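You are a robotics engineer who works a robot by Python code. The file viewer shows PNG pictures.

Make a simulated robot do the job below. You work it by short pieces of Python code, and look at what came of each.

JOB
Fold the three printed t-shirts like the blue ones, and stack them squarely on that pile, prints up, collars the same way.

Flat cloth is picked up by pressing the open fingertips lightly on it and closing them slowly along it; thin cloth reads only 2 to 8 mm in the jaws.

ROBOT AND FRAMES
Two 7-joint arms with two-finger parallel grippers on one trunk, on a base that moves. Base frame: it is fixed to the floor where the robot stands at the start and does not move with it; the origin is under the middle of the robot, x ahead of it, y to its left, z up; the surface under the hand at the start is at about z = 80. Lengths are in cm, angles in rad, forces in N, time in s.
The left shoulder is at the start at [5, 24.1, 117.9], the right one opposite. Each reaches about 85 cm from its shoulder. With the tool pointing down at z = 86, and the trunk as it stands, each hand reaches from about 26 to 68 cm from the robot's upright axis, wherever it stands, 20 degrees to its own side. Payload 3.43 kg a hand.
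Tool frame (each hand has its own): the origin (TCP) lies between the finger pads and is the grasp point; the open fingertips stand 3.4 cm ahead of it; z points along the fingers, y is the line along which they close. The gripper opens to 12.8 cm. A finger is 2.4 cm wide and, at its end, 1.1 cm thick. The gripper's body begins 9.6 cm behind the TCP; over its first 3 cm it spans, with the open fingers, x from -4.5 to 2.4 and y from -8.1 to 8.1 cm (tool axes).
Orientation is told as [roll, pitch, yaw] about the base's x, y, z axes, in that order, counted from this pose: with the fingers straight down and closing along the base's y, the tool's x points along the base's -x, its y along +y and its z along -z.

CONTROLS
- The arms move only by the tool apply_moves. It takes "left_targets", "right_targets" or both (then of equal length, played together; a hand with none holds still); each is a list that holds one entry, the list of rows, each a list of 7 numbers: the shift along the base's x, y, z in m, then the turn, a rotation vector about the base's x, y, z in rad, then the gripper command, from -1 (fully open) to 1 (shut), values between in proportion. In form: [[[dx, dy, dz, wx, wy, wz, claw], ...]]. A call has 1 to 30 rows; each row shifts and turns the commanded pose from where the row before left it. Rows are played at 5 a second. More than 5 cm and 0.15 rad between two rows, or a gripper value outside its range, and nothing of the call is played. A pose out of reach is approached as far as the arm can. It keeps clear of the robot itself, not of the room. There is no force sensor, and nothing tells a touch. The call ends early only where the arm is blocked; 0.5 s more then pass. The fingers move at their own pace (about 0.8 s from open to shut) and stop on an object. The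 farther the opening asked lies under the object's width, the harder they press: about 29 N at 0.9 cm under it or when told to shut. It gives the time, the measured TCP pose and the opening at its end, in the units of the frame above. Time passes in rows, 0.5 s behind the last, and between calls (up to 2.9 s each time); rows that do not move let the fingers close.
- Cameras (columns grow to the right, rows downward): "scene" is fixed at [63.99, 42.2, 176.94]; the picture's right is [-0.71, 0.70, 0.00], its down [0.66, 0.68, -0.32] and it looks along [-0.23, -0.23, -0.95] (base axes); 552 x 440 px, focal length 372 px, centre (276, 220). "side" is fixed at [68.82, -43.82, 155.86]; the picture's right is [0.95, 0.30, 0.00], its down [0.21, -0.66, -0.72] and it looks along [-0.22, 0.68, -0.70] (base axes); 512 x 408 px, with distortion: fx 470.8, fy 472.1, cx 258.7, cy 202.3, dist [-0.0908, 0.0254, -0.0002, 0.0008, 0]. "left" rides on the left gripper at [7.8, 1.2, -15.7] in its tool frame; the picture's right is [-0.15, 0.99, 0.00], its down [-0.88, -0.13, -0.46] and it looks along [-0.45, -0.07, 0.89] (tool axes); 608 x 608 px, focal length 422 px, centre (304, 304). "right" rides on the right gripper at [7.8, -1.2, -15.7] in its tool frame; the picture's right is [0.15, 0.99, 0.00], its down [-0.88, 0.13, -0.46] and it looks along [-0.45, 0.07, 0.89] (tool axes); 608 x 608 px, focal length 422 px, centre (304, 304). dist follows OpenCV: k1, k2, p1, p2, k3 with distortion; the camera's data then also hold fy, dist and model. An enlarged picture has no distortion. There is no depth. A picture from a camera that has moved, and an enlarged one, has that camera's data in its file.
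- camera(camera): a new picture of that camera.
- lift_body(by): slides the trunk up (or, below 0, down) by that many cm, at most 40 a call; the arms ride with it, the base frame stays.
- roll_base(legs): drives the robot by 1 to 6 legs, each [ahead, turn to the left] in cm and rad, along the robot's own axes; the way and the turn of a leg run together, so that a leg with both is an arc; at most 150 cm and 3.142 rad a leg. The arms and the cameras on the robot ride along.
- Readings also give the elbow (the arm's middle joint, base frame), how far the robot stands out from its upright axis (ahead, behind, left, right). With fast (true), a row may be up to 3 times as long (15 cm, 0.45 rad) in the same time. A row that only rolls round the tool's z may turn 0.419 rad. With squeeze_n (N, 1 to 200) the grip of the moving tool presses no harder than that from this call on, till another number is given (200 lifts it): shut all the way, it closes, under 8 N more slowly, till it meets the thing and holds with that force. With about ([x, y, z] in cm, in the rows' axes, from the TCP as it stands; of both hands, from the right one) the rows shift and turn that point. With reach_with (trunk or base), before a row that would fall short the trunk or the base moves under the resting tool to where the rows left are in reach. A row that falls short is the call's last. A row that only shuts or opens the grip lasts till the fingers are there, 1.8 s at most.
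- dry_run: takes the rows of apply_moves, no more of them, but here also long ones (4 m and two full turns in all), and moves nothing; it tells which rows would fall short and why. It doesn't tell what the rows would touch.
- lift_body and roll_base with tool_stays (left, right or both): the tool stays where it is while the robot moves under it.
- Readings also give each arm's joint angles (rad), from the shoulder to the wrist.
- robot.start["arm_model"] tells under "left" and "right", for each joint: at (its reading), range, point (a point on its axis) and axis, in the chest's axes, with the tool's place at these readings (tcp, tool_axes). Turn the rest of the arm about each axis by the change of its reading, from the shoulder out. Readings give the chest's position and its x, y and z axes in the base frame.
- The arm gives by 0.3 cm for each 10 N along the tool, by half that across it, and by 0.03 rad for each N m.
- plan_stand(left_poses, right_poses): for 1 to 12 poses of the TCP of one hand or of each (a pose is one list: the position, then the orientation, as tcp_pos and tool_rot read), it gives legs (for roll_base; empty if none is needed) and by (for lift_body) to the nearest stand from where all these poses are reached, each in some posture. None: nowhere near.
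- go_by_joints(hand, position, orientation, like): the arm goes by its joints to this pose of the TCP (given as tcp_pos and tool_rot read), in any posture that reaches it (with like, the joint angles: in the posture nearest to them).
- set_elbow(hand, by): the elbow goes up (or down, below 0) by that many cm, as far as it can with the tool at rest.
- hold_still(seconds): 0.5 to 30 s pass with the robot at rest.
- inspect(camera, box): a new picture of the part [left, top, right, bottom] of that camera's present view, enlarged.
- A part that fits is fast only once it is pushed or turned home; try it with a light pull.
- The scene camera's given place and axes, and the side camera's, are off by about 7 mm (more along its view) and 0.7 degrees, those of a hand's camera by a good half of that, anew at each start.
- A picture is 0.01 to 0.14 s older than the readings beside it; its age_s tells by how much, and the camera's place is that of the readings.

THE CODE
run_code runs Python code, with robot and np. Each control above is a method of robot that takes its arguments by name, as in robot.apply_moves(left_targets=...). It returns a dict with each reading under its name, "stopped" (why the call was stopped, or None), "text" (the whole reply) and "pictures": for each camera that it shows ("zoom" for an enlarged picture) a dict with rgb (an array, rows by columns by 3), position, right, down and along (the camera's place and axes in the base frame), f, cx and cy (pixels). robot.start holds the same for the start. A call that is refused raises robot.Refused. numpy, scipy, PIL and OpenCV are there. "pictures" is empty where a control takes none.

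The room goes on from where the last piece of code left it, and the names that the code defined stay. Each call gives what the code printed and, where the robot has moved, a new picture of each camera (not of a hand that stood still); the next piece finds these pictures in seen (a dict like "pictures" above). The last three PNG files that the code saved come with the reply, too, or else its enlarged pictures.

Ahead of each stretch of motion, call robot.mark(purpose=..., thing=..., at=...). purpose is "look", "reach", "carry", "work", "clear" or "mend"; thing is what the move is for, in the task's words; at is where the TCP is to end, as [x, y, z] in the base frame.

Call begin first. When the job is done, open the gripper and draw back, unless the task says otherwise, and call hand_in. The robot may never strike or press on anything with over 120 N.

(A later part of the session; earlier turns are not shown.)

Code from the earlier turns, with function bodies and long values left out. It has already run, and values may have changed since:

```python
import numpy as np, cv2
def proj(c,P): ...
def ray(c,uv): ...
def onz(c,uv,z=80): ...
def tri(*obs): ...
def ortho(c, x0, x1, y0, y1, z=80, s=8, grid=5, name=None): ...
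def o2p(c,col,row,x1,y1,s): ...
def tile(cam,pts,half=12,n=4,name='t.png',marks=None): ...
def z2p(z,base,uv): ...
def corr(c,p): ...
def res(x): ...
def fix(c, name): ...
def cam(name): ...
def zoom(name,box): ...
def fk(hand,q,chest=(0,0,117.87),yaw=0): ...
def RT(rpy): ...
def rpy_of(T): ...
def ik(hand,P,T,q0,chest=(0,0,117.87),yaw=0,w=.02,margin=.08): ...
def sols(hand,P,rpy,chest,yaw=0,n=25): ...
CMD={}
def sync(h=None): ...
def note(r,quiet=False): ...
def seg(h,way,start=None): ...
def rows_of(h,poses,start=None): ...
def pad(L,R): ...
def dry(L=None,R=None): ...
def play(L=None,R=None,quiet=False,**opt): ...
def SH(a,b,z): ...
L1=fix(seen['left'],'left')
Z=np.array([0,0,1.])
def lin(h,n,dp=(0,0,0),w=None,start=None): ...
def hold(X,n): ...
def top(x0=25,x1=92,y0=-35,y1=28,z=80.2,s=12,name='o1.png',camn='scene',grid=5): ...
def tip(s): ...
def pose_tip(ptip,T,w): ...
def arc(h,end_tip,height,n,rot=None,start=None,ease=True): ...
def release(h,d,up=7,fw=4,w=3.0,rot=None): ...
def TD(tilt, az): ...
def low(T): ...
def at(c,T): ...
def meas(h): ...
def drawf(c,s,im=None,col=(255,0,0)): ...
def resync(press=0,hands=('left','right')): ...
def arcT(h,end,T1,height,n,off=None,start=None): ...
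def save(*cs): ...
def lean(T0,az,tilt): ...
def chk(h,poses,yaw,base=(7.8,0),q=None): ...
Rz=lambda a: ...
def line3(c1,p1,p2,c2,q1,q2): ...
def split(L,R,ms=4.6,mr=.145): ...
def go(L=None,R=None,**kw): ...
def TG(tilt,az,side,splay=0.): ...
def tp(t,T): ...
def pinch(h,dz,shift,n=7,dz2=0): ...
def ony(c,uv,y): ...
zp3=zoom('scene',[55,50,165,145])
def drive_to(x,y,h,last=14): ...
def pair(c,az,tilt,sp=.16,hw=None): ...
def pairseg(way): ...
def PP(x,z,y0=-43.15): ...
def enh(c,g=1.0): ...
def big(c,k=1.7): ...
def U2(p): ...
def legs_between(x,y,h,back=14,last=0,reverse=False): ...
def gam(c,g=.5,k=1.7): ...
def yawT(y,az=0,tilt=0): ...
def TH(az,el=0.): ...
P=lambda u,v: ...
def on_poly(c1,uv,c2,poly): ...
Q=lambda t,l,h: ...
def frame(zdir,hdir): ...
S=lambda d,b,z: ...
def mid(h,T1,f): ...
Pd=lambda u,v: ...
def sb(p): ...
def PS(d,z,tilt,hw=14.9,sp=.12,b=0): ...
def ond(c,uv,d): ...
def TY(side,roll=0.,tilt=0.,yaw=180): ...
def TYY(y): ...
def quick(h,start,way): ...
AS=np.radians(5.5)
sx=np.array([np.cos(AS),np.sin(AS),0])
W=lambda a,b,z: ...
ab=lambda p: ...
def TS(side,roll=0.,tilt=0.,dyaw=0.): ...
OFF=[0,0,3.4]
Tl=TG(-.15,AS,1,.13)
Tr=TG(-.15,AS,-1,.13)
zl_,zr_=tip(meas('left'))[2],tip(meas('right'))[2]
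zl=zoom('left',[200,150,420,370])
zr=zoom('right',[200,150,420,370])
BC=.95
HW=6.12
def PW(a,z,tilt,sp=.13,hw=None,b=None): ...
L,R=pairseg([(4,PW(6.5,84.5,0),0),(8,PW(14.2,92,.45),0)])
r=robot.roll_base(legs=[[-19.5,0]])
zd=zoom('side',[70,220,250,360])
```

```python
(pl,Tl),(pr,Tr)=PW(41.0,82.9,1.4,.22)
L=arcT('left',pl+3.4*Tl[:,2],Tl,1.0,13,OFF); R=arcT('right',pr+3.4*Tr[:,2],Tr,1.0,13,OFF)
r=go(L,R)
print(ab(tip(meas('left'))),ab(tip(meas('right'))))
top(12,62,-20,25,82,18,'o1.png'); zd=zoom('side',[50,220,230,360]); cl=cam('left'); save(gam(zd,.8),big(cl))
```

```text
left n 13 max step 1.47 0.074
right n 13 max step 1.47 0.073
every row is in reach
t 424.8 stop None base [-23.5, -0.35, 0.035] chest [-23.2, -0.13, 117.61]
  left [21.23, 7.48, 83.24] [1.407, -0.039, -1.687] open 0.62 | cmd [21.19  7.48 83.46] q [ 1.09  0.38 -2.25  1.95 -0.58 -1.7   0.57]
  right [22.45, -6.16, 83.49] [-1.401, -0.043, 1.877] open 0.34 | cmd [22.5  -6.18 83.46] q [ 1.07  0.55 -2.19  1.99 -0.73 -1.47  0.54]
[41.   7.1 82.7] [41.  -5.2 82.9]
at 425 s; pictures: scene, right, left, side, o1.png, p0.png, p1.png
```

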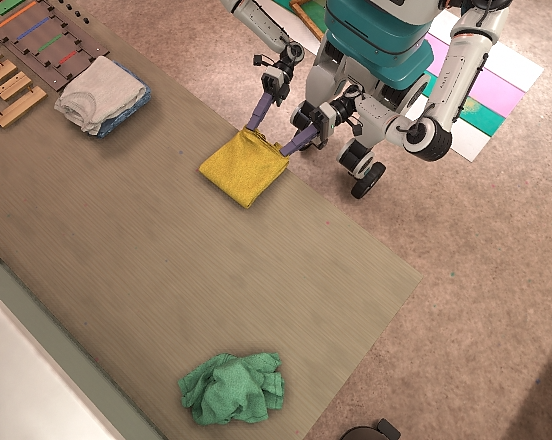

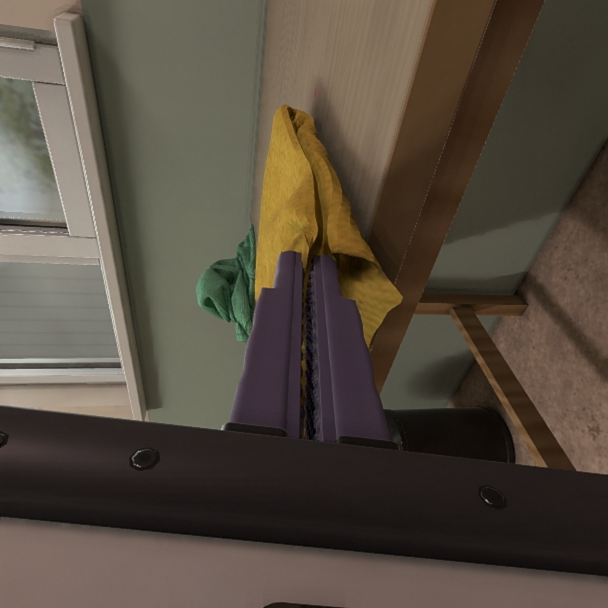

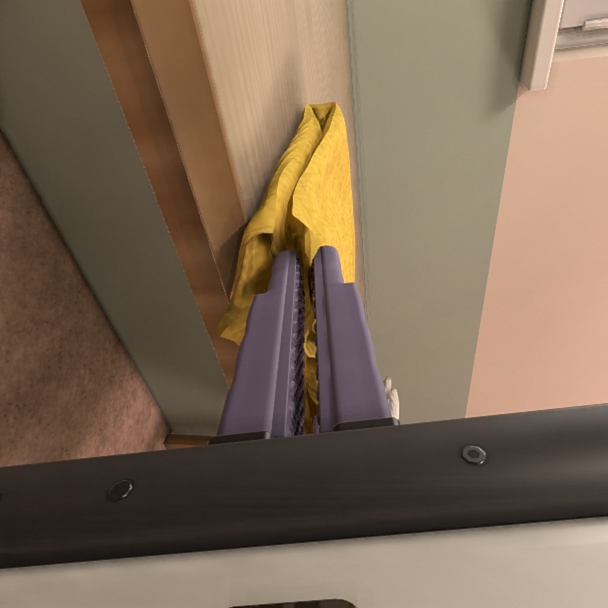

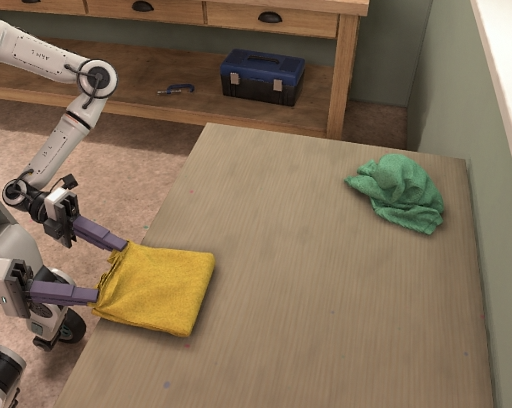

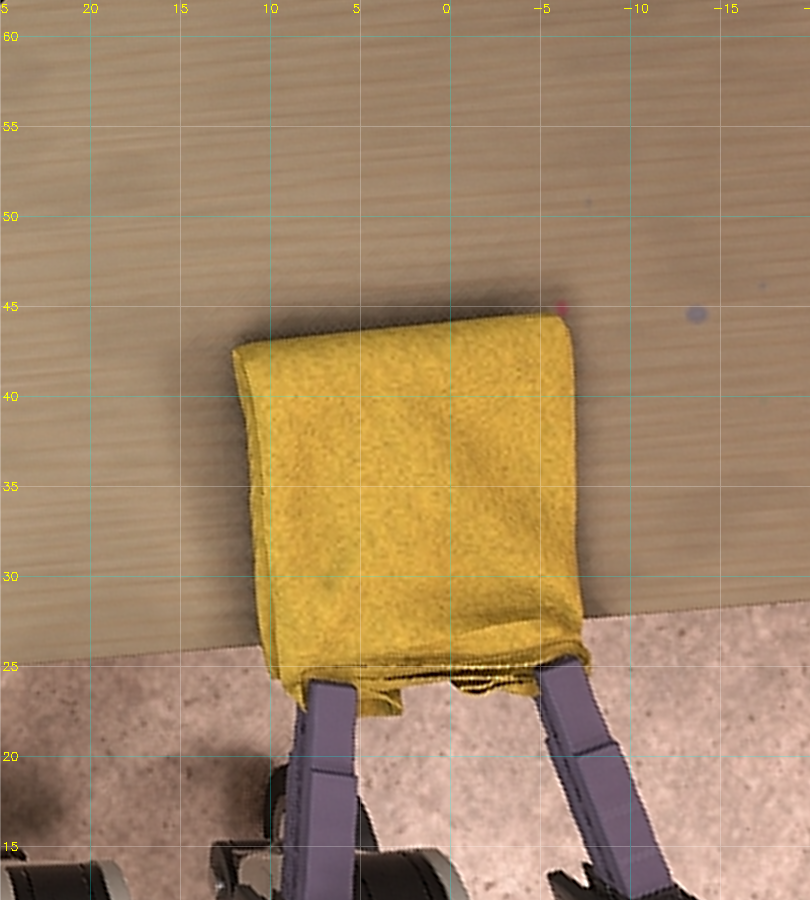

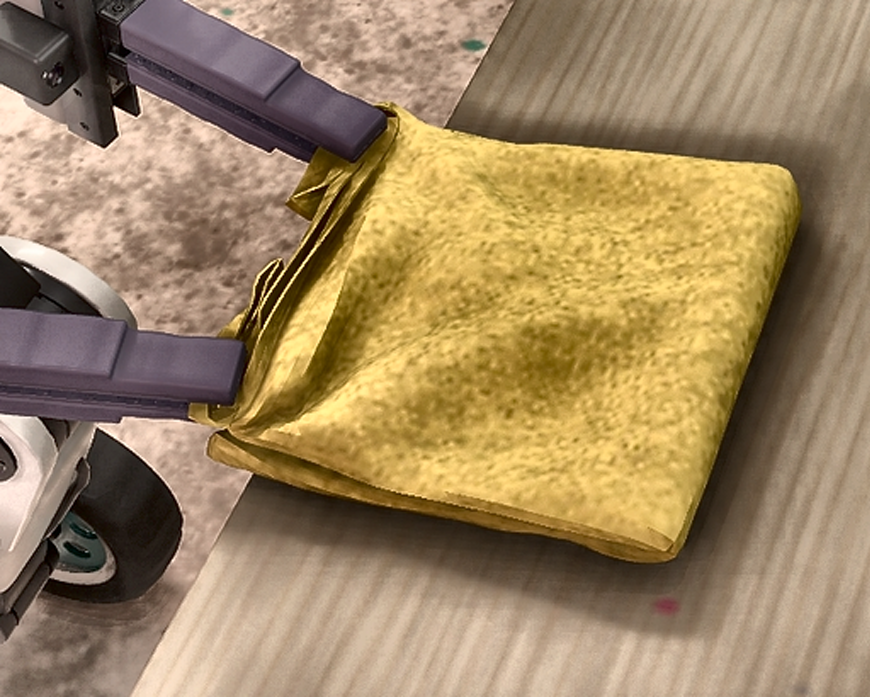

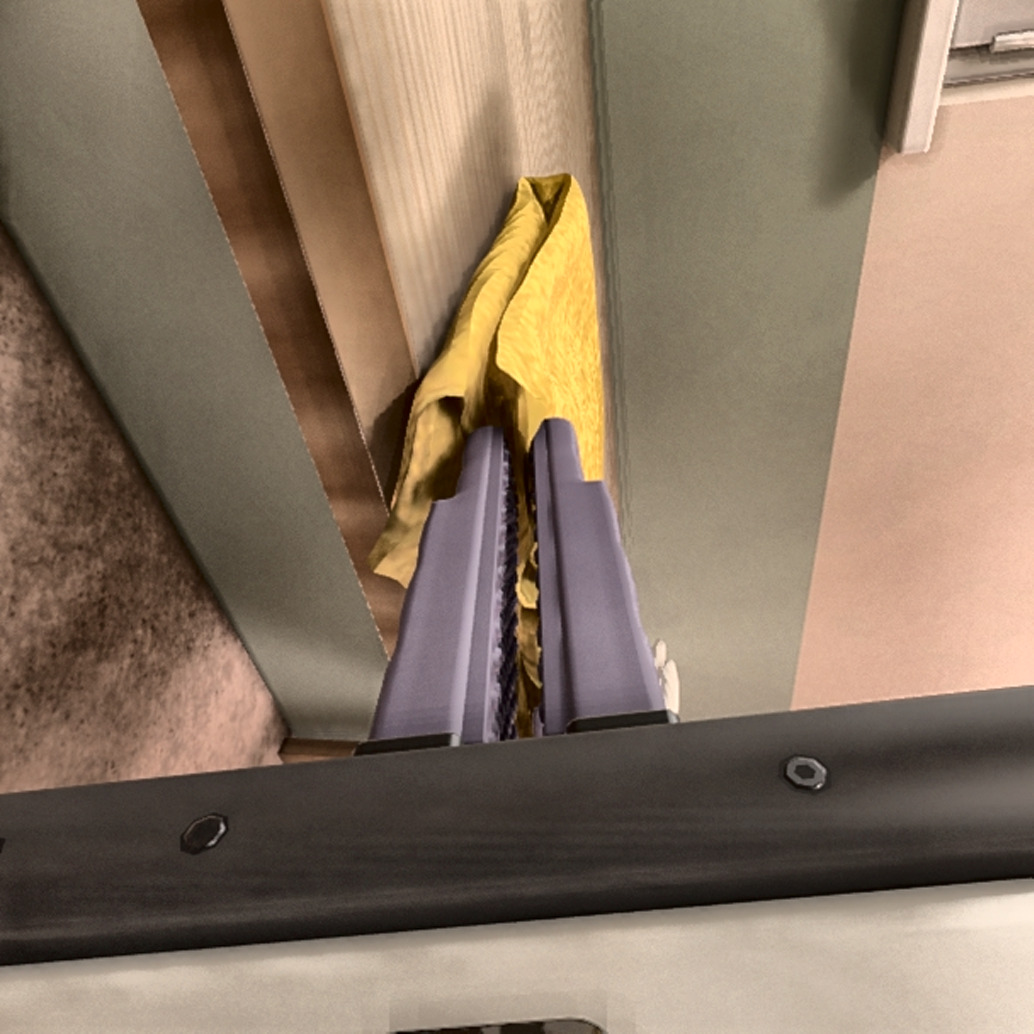

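```python
resync(); CMD['left']['w']=0; CMD['right']['w']=0
L,R=pairseg([(3,PW(42.3,82.6,1.4,.22),0),(3,PW(42.5,82.6,1.4,.22),2.4),(4,PW(47.5,82.3,1.45,.22),2.6),(6,PW(47.5,80.2,1.55,.22,6.0,.4),8.5)])
robot.mark(purpose='reach',thing='collar end of the folded yellow t-shirt',at=list(PW(41,80.5,1.55,.22)[0][0].round(1)))
r=go(L,R)
top(12,62,-20,25,82,18,'o1.png'); zl=zoom('left',[120,80,480,440]); zr=zoom('right',[130,80,490,440]); save(gam(zl,.9,1.5),gam(zr,.7,1.5))
```

```text
left n 16 max step 1.72 0.017
right n 16 max step 1.72 0.017
every row is in reach
t 439.4 stop None base [-23.5, -0.35, 0.035] chest [-23.16, -0.41, 117.56]
  left [14.73, 6.21, 80.34] [1.547, 0.002, -1.699] open 8.52 | cmd [14.73  6.19 80.27] q [ 0.67  0.41 -2.07  1.81 -1.04 -1.7   0.4 ]
  right [16.05, -7.24, 80.27] [-1.548, 0.005, 1.887] open 8.51 | cmd [16.02 -7.23 80.27] q [ 0.77  0.56 -2.16  1.86 -1.11 -1.57  0.52]
at 439 s; pictures: scene, right, left, side, o1.png, p0.png, p1.png
```

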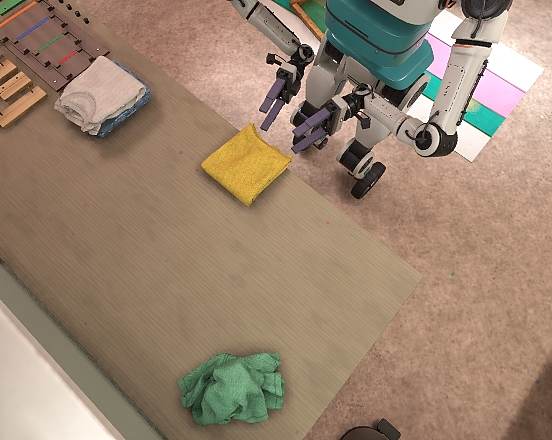

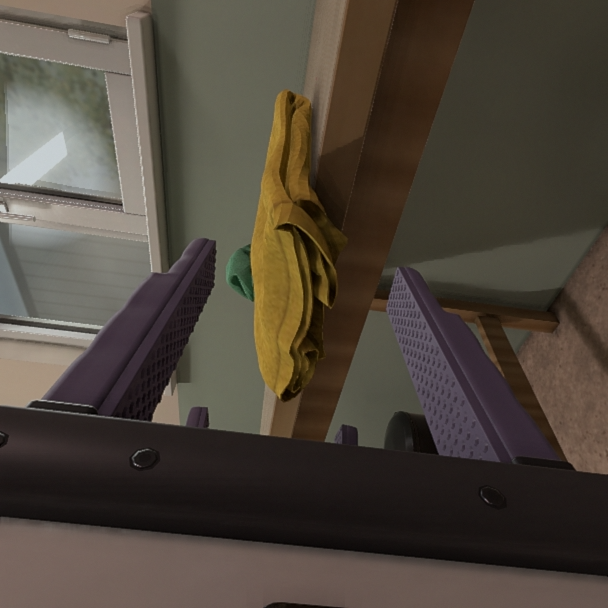

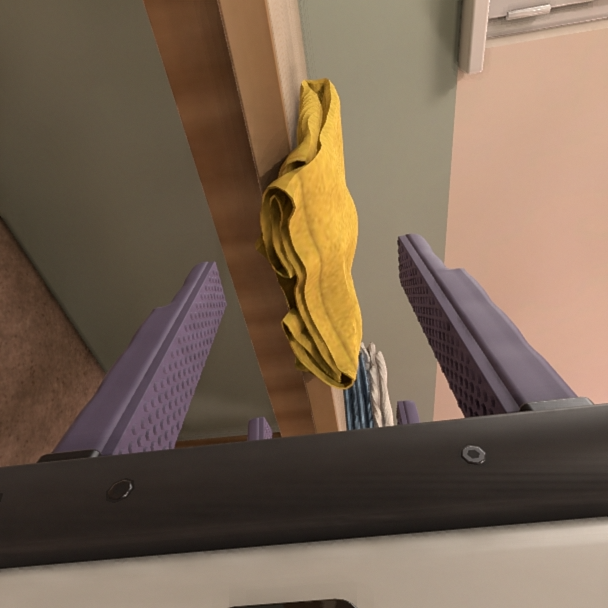

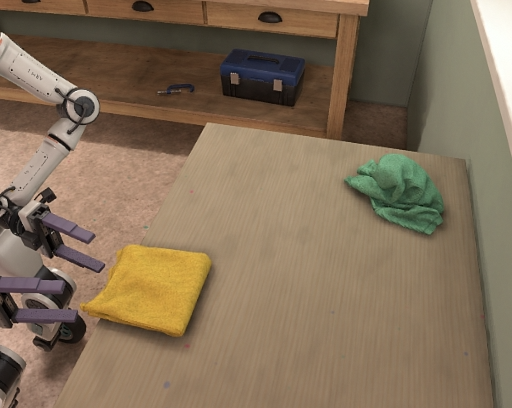

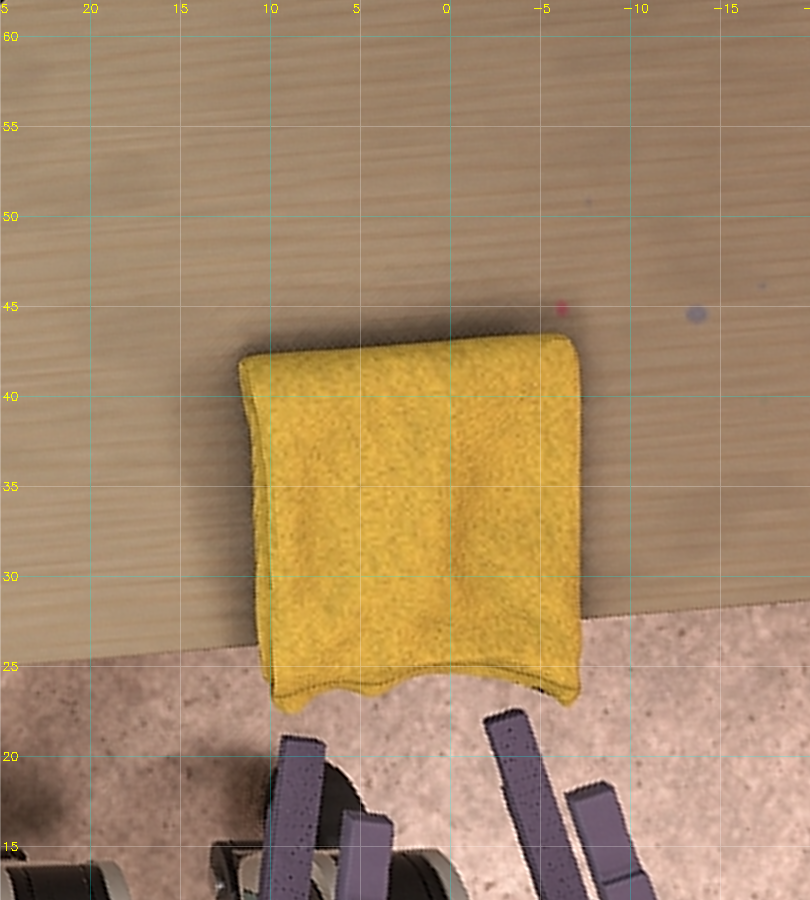

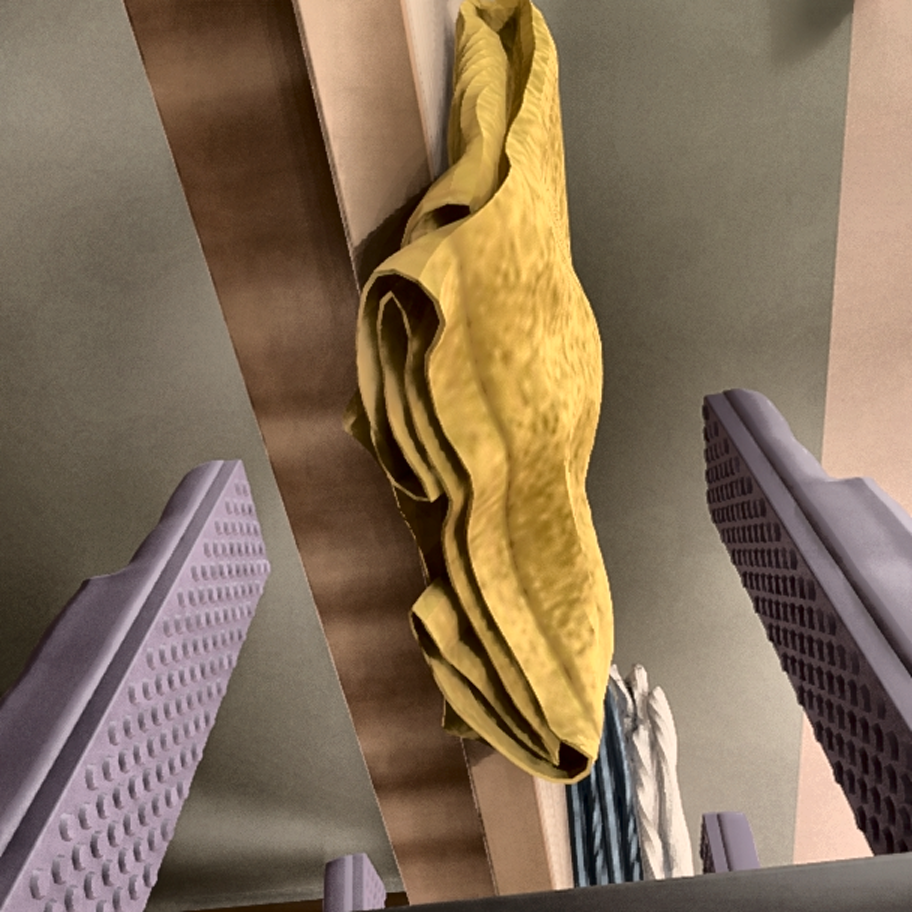

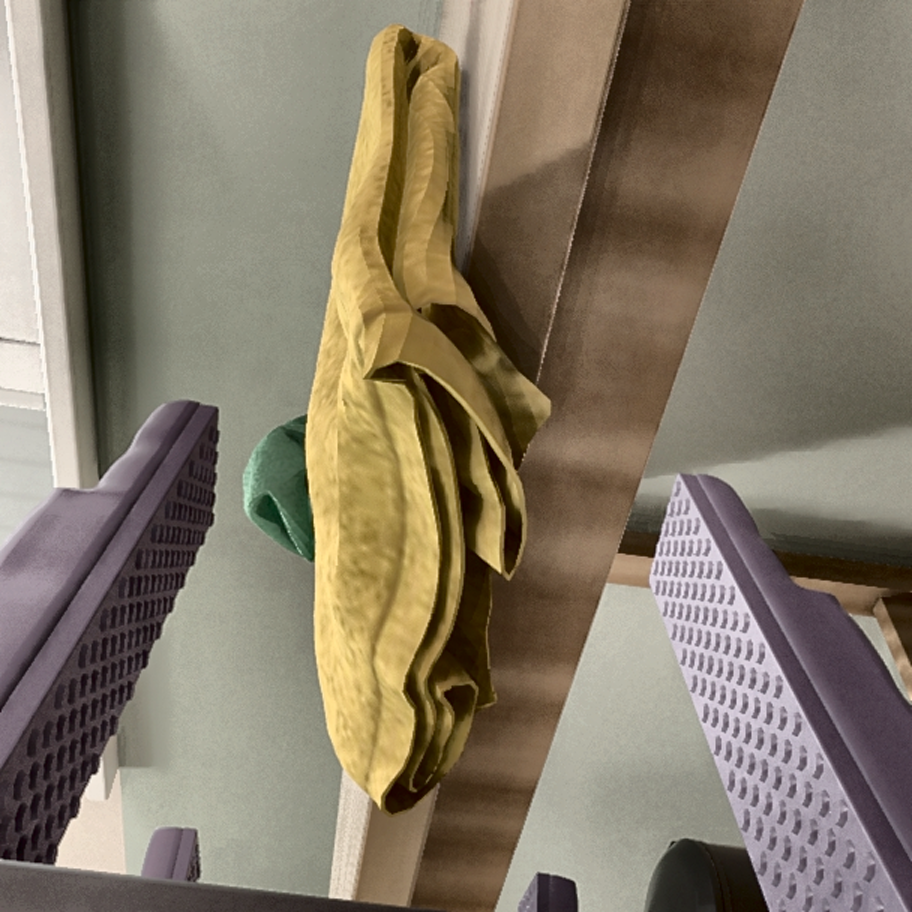

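```python
for n_,a,b in [('L collar tip',(346,428),(493,705)),('R collar tip',(447,733),(549,405)),('L hem corner',(385,272),(388,812)),('R hem corner',(585,778),(370,378)),('R flap tip',(415,605),(510,577)),('L flap tip',(432,500),(470,685))]:
    p,e=tri((zl,P(*a)),(zr,P(*b))); print(n_,ab(p),p.round(1),e)
print(ab([26-.074*7,7,80]),ab([26+.074*5,-5,80]))
for uv in [(232,133*0+335)]: pass
zd=zoom('side',[60,230,220,350]); save(gam(zd,.8))
```

```text
L collar tip [42.4  5.  77.1] [23.3  4.8 77.1] [0.04, 0.04]
R collar tip [43.  -5.4 77.8] [23.7 -5.6 77.8] [0.05, 0.05]
L hem corner [43.5  9.1 79.3] [21.8  8.9 79.3] [0.31, 0.31]
R hem corner [44.4 -6.3 81.8] [22.4 -6.6 81.8] [0.06, 0.06]
R flap tip [43.  -0.3 77.8] [23.3 -0.5 77.8] [0.1, 0.1]
L flap tip [43.4  3.2 78.5] [22.5  3.  78.5] [0.43, 0.43]
[40.   6.9 80. ] [40.3 -5.1 80. ]
at 439 s; pictures: p0.png
```

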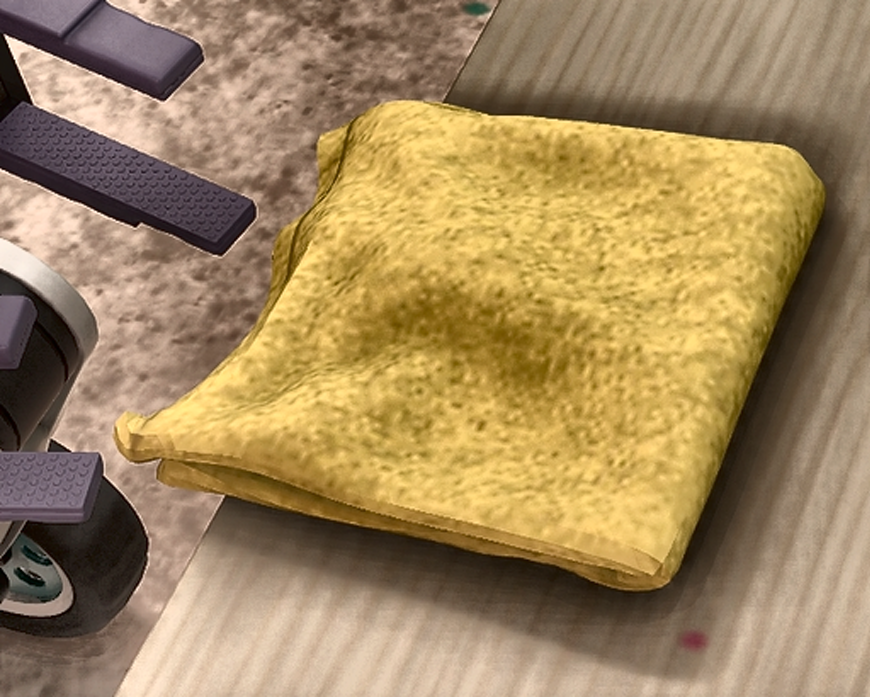

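```python
resync()
(pl,Tl),(pr,Tr)=PW(41.0,80.2,1.55,.22,6.0,.3); pr=pr-sx*.3
L=seg('left',[(6,pl,Tl,8.5),(8,pl+Z*.5,Tl,0)]); R=seg('right',[(6,pr,Tr,8.5),(8,pr+Z*.5,Tr,0)])
r=go(hold(L,2),hold(R,2))
print(ab(tip(meas('left'))),ab(tip(meas('right'))))
zl=zoom('left',[160,100,460,400]); zr=zoom('right',[160,100,460,400]); zd=zoom('side',[60,230,220,350]); save(gam(zl,.9,1.5),gam(zr,.7,1.5),gam(zd,.8))
```

```text
left n 16 max step 1.56 0.001
right n 16 max step 1.48 0.002
every row is in reach
t 449.4 stop None base [-23.5, -0.35, 0.035] chest [-23.27, -0.18, 117.58]
  left [21.14, 6.6, 80.89] [1.551, -0.009, -1.696] open 0.8 | cmd [21.21  6.71 80.77] q [ 0.75  0.43 -1.98  1.74 -0.96 -1.55  0.46]
  right [22.35, -6.8, 80.71] [-1.552, -0.01, 1.888] open 0.63 | cmd [22.21 -6.74 80.77] q [ 0.86  0.55 -2.09  1.78 -1.02 -1.44  0.59]
[41.1  6.2 80.8] [41.2 -5.8 80.6]
at 449 s; pictures: scene, right, left, side, p0.png, p1.png, p2.png
```

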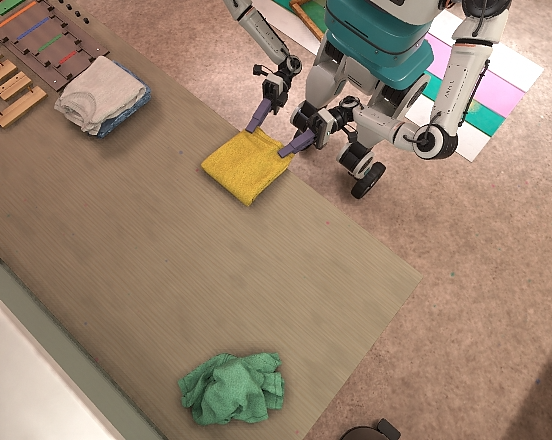

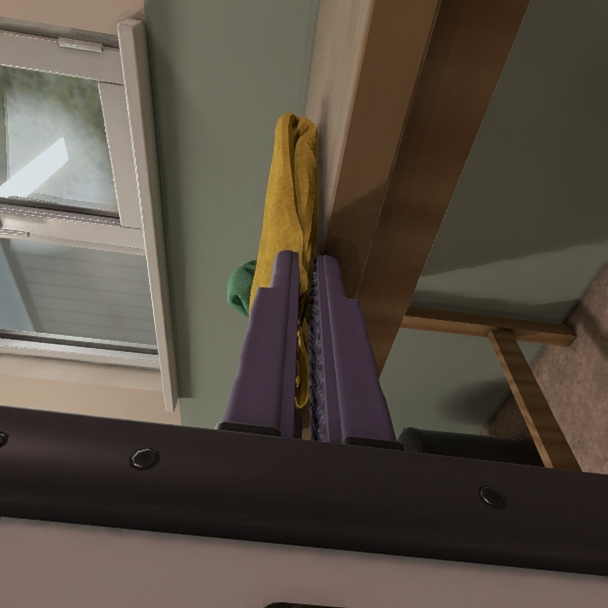

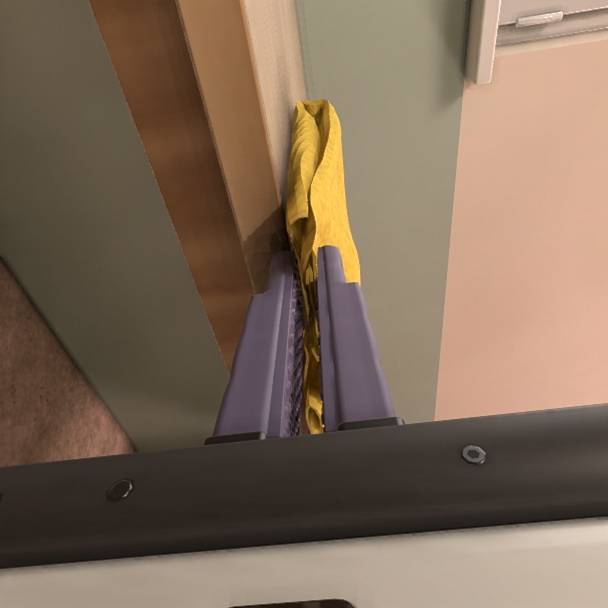

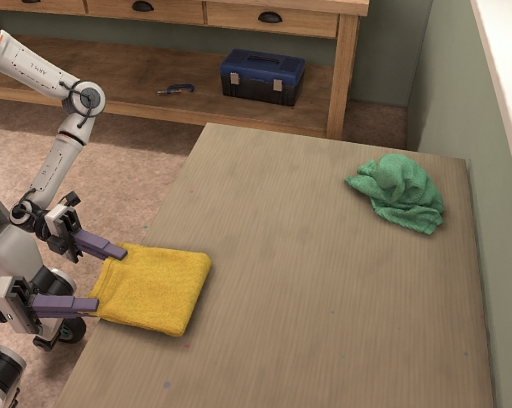

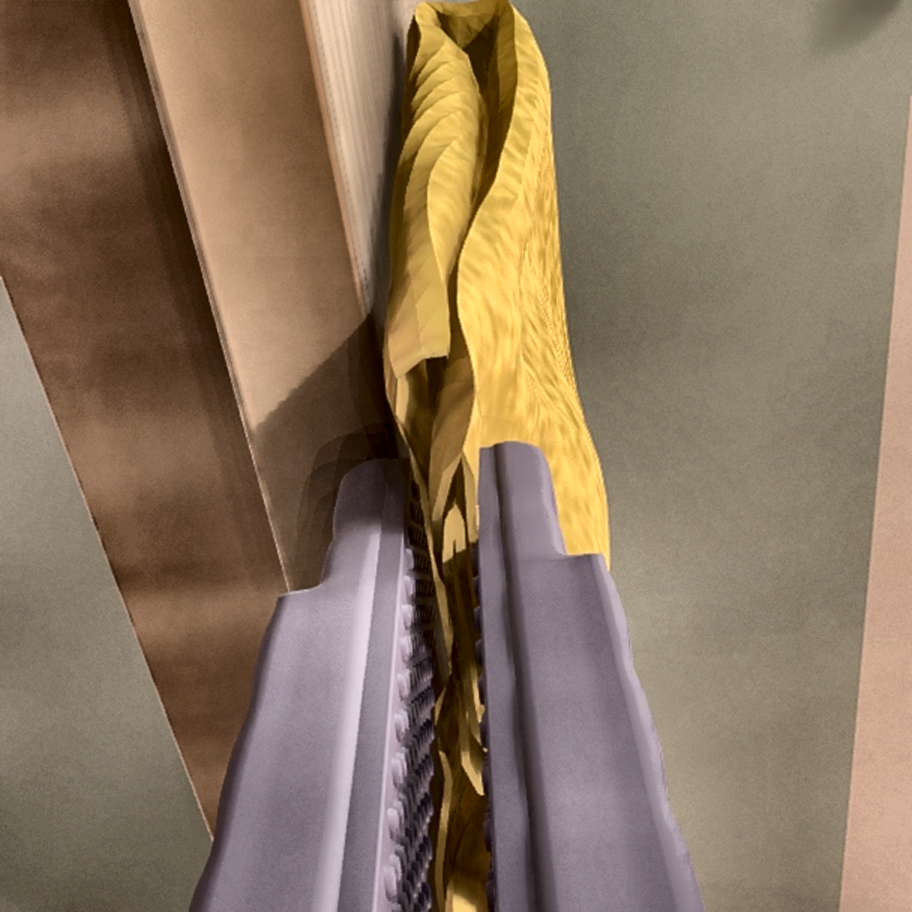

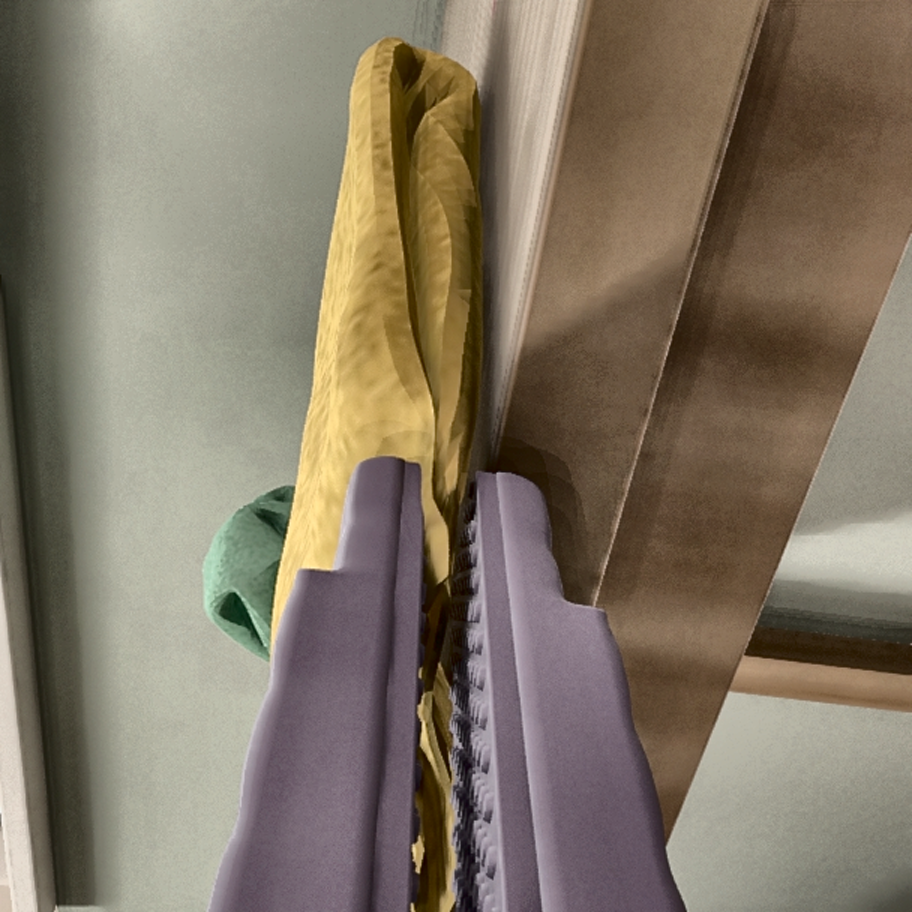

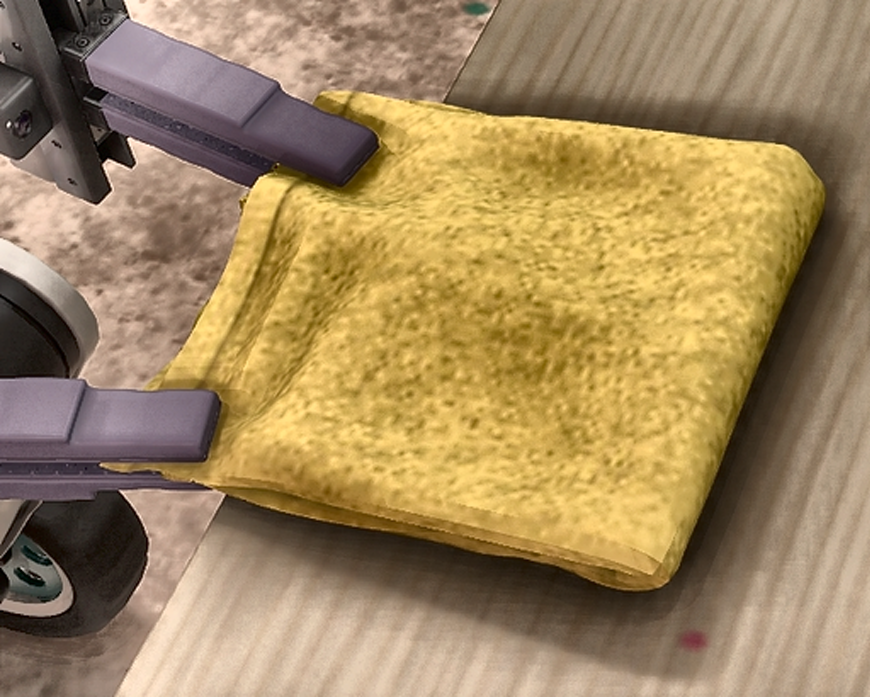

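```python
resync(); CMD['left']['w']=0; CMD['right']['w']=0
hwY=np.linalg.norm(tip(meas('left'))-tip(meas('right')))/2; print(hwY)
L,R=pairseg([(5,PW(39.5,87.5,1.3,.22,hwY,.2),0),(7,PW(32,98.5,.75,.2,hwY,.2),0),(7,PW(31,108.5,.15,.16,hwY,.2),0),(10,pair([9.8,.8,110],.035,.05,.16,hwY),0)])
robot.mark(purpose='carry',thing='folded yellow t-shirt',at=[55,-42.4,91])
r=go(L,R)
print(drive_to(8.5,-47.3,np.radians(6)))
top(28,68,-60,-26,86,22,'o1.png'); save(big(cam('scene')))
```

```text
5.981484015152055
left n 29 max step 4.04 0.086
right n 29 max step 4.16 0.086
every row is in reach
t 455.8 stop None base [-23.5, -0.35, 0.035] chest [-23.12, -0.22, 117.42]
  left [9.47, 7.36, 113.01] [0.052, -0.157, -1.54] open 0.56 | cmd [  9.4    7.31 113.35] q [ 1.85  0.54 -1.2   2.03  1.98 -1.75  0.04]
  right [9.85, -5.68, 113.32] [-0.059, -0.159, 1.622] open 0.61 | cmd [  9.86  -5.73 113.35] q [ 2.02  0.58 -1.37  2.04  2.06 -1.61 -0.04]
[[0, -1.2484448964453128], [51.67808045546665, 0], [0, 1.318164651564972], [14.0, 0]]
at 457 s; pictures: scene, right, left, side, o1.png, p0.png
```

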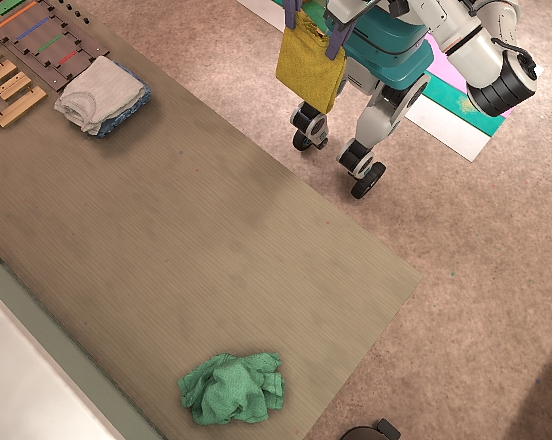

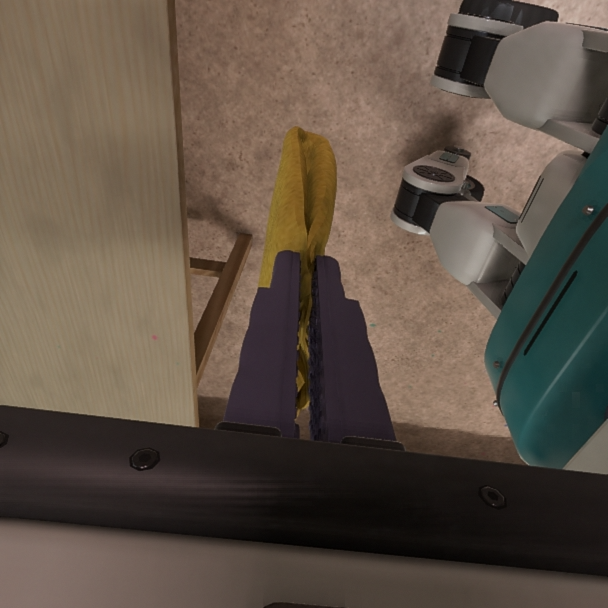

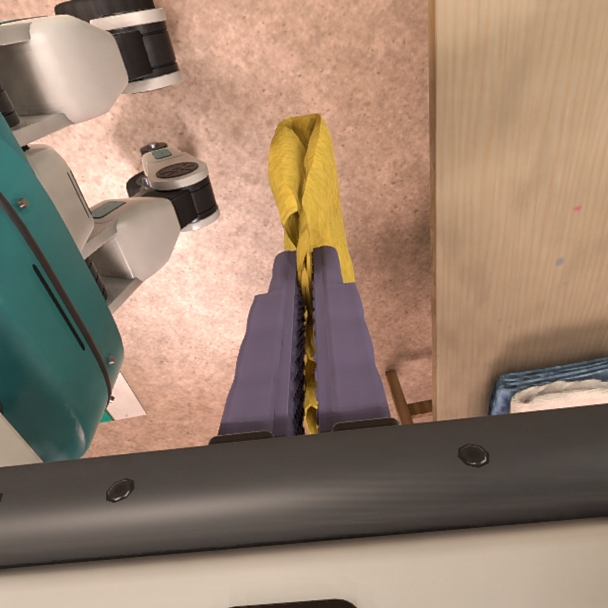

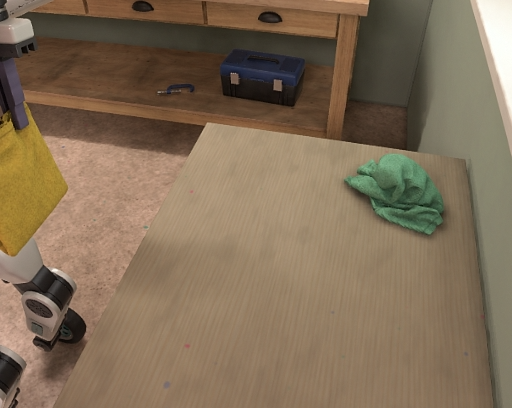

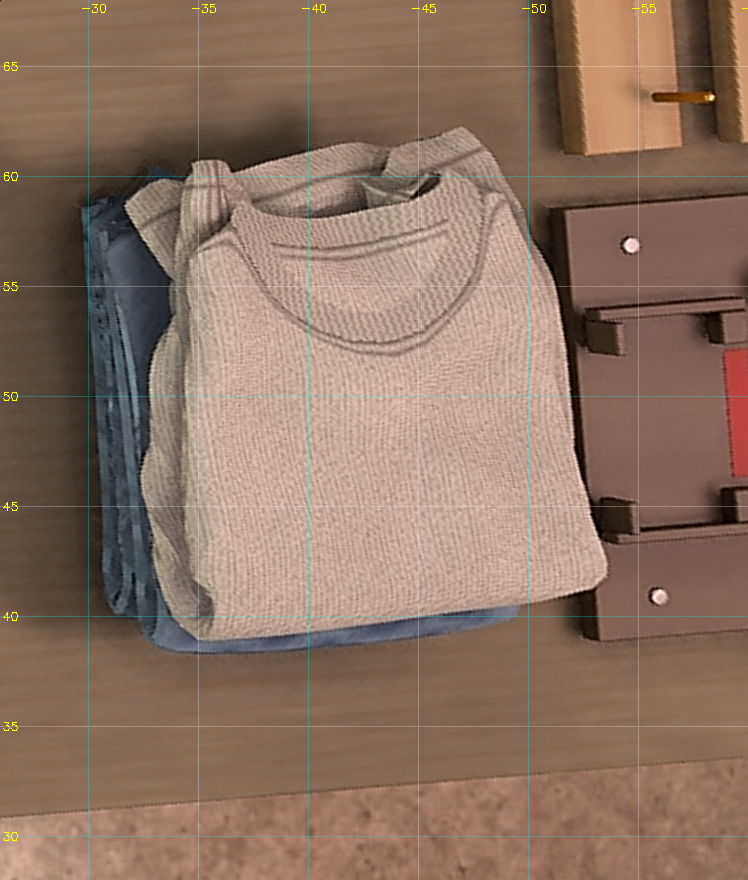

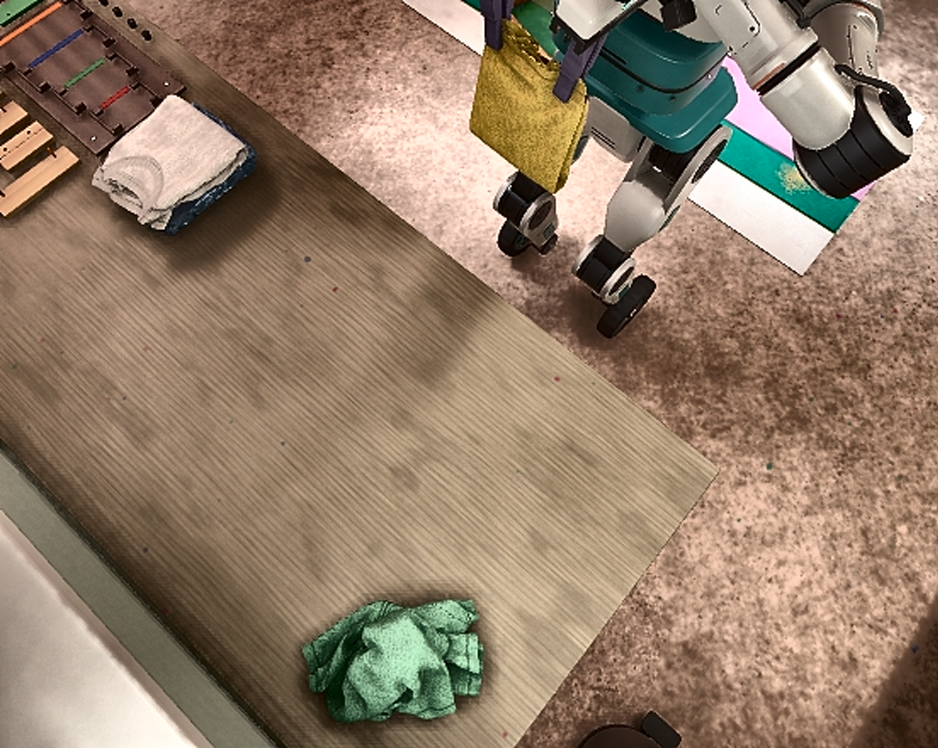

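```python
import os,glob
G=dict(globals()); L_=[]
def walk(name,v,d=0):
    if isinstance(v,dict):
        if 'rgb' in v: L_.append((name,v))
        elif d<2:
            for kk,vv in v.items(): walk(name+'.'+str(kk),vv,d+1)
    elif isinstance(v,(list,tuple)) and d<2 and len(v)<20:
        for i,vv in enumerate(v): walk(name+'[%d]'%i,vv,d+1)
for kk,v in G.items():
    if not kk.startswith('__') and kk not in('G','L_'): walk(kk,v)
walk('start',robot.start)
seen_=set(); U=[]
for n_,v in L_:
    if id(v['rgb']) in seen_: continue
    seen_.add(id(v['rgb'])); U.append((n_,v))
print(len(U),[n_ for n_,_ in U]); print(glob.glob('*.png'))
th=[]
for n_,v in U:
    im=cv2.resize(np.ascontiguousarray(v['rgb']),(190,170),interpolation=cv2.INTER_AREA); cv2.putText(im,n_[:20],(2,14),0,.5,(255,0,0),1); th.append(im)
while len(th)%8: th.append(np.zeros((170,190,3),np.uint8))
sheet=np.vstack([np.hstack(th[i:i+8]) for i in range(0,len(th),8)])
from PIL import Image
Image.fromarray(sheet).save('sheet.png')
```

```text
50 ['seen.scene', 'seen.right', 'seen.left', 'seen.side', 'v', 'S0.scene', 'S0.right', 'S0.left', 'zp', 'zy', 'zg', 'zy2', 'zg2', 'zr', 'zs', 'zs2', 'zs3', 'zs4', 'zs5', 'L1', 'zp2', 'c', 'Rr', 'Rc', 'Ln', 'Rn', 'sd', 'z2', 'a2', 'c2', 'zp3', 'Sn', 'yd', 'gd', 'cs', 'cd', 'cl', 'z1', 'cr', 'zd', 'zl', 'zd2', 'z3', 'z1b', 'z2b', 'za', 'zl2', 'zr2', 'zl0', 'zs0']
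['o3.png', 'p1.png', 'p2.png', 'o1.png', 'p0.png', 'o2.png']
at 457 s; pictures: sheet.png
```

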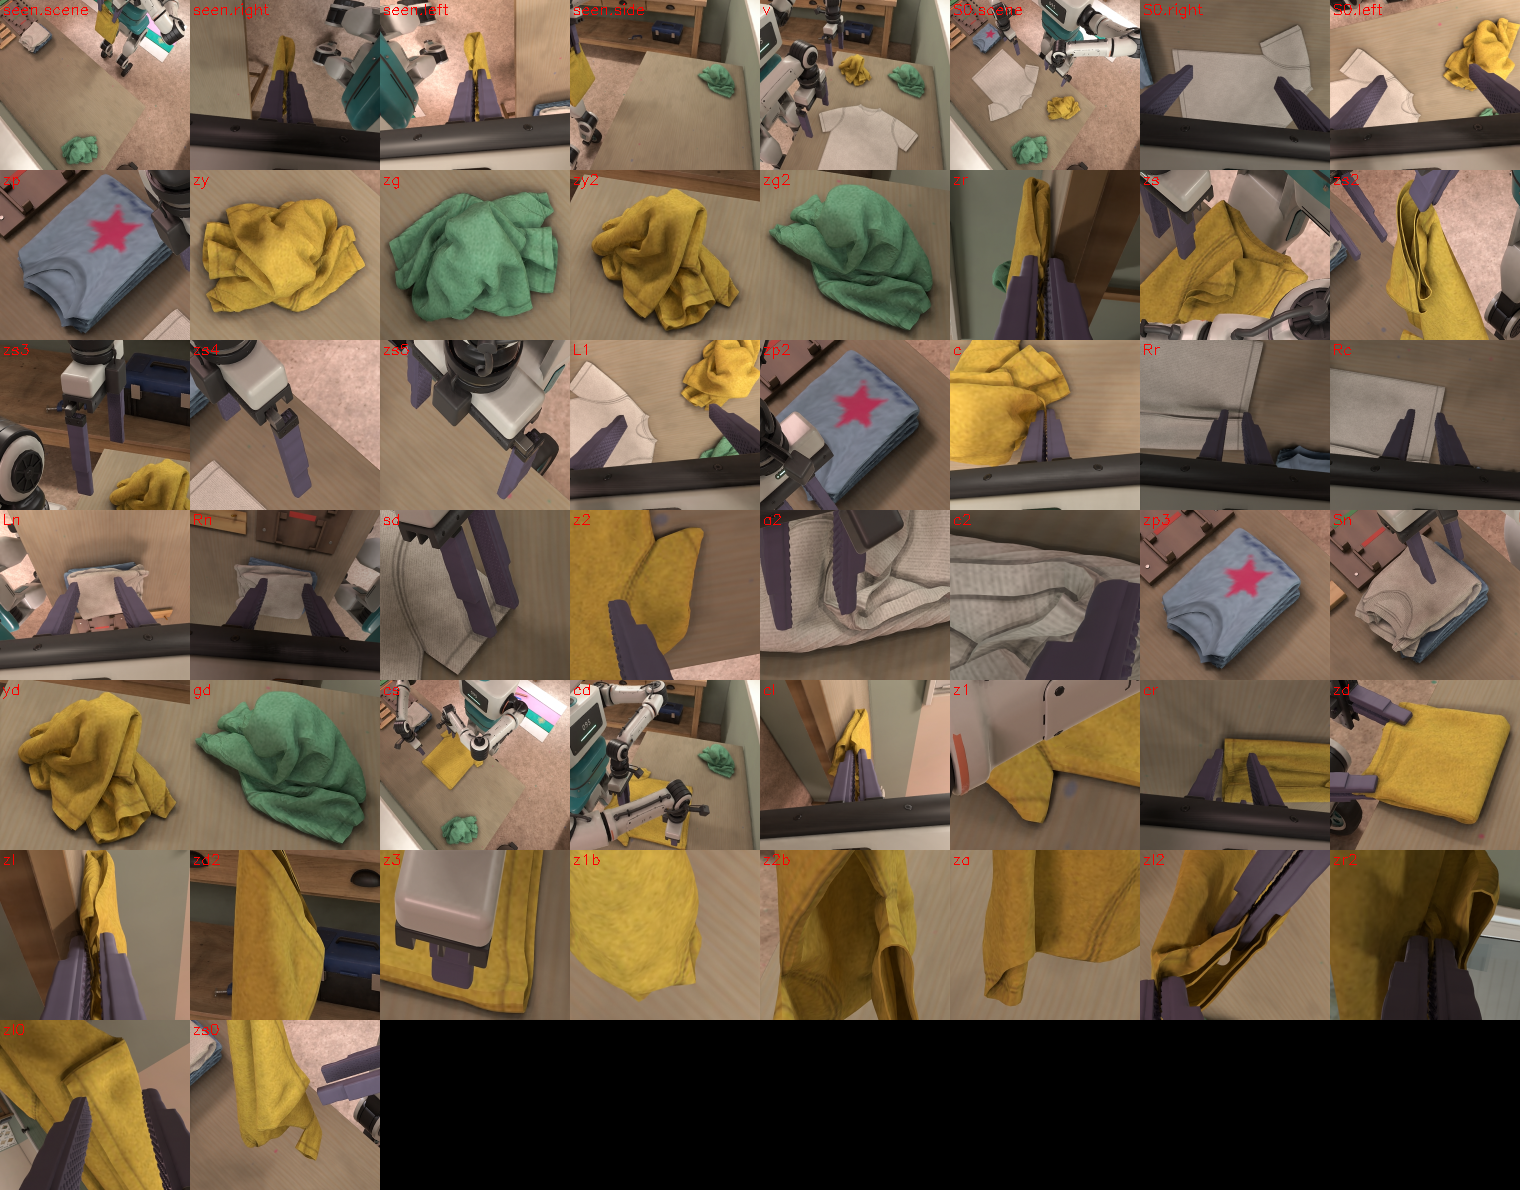

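```python
def crop(c,b,k=4,g=1.): 
    d=dict(rgb=np.ascontiguousarray(c['rgb'][b[1]:b[3],b[0]:b[2]])); return gam(d,g,k)
zgN=zoom('scene',[50,72,110,128])
save(crop(L1,[120,340,330,540],4.3),crop(zp3,[30,170,260,400],4),gam(zgN,1.,1.7))
```

```text
at 458 s; pictures: p0.png, p1.png, p2.png
```

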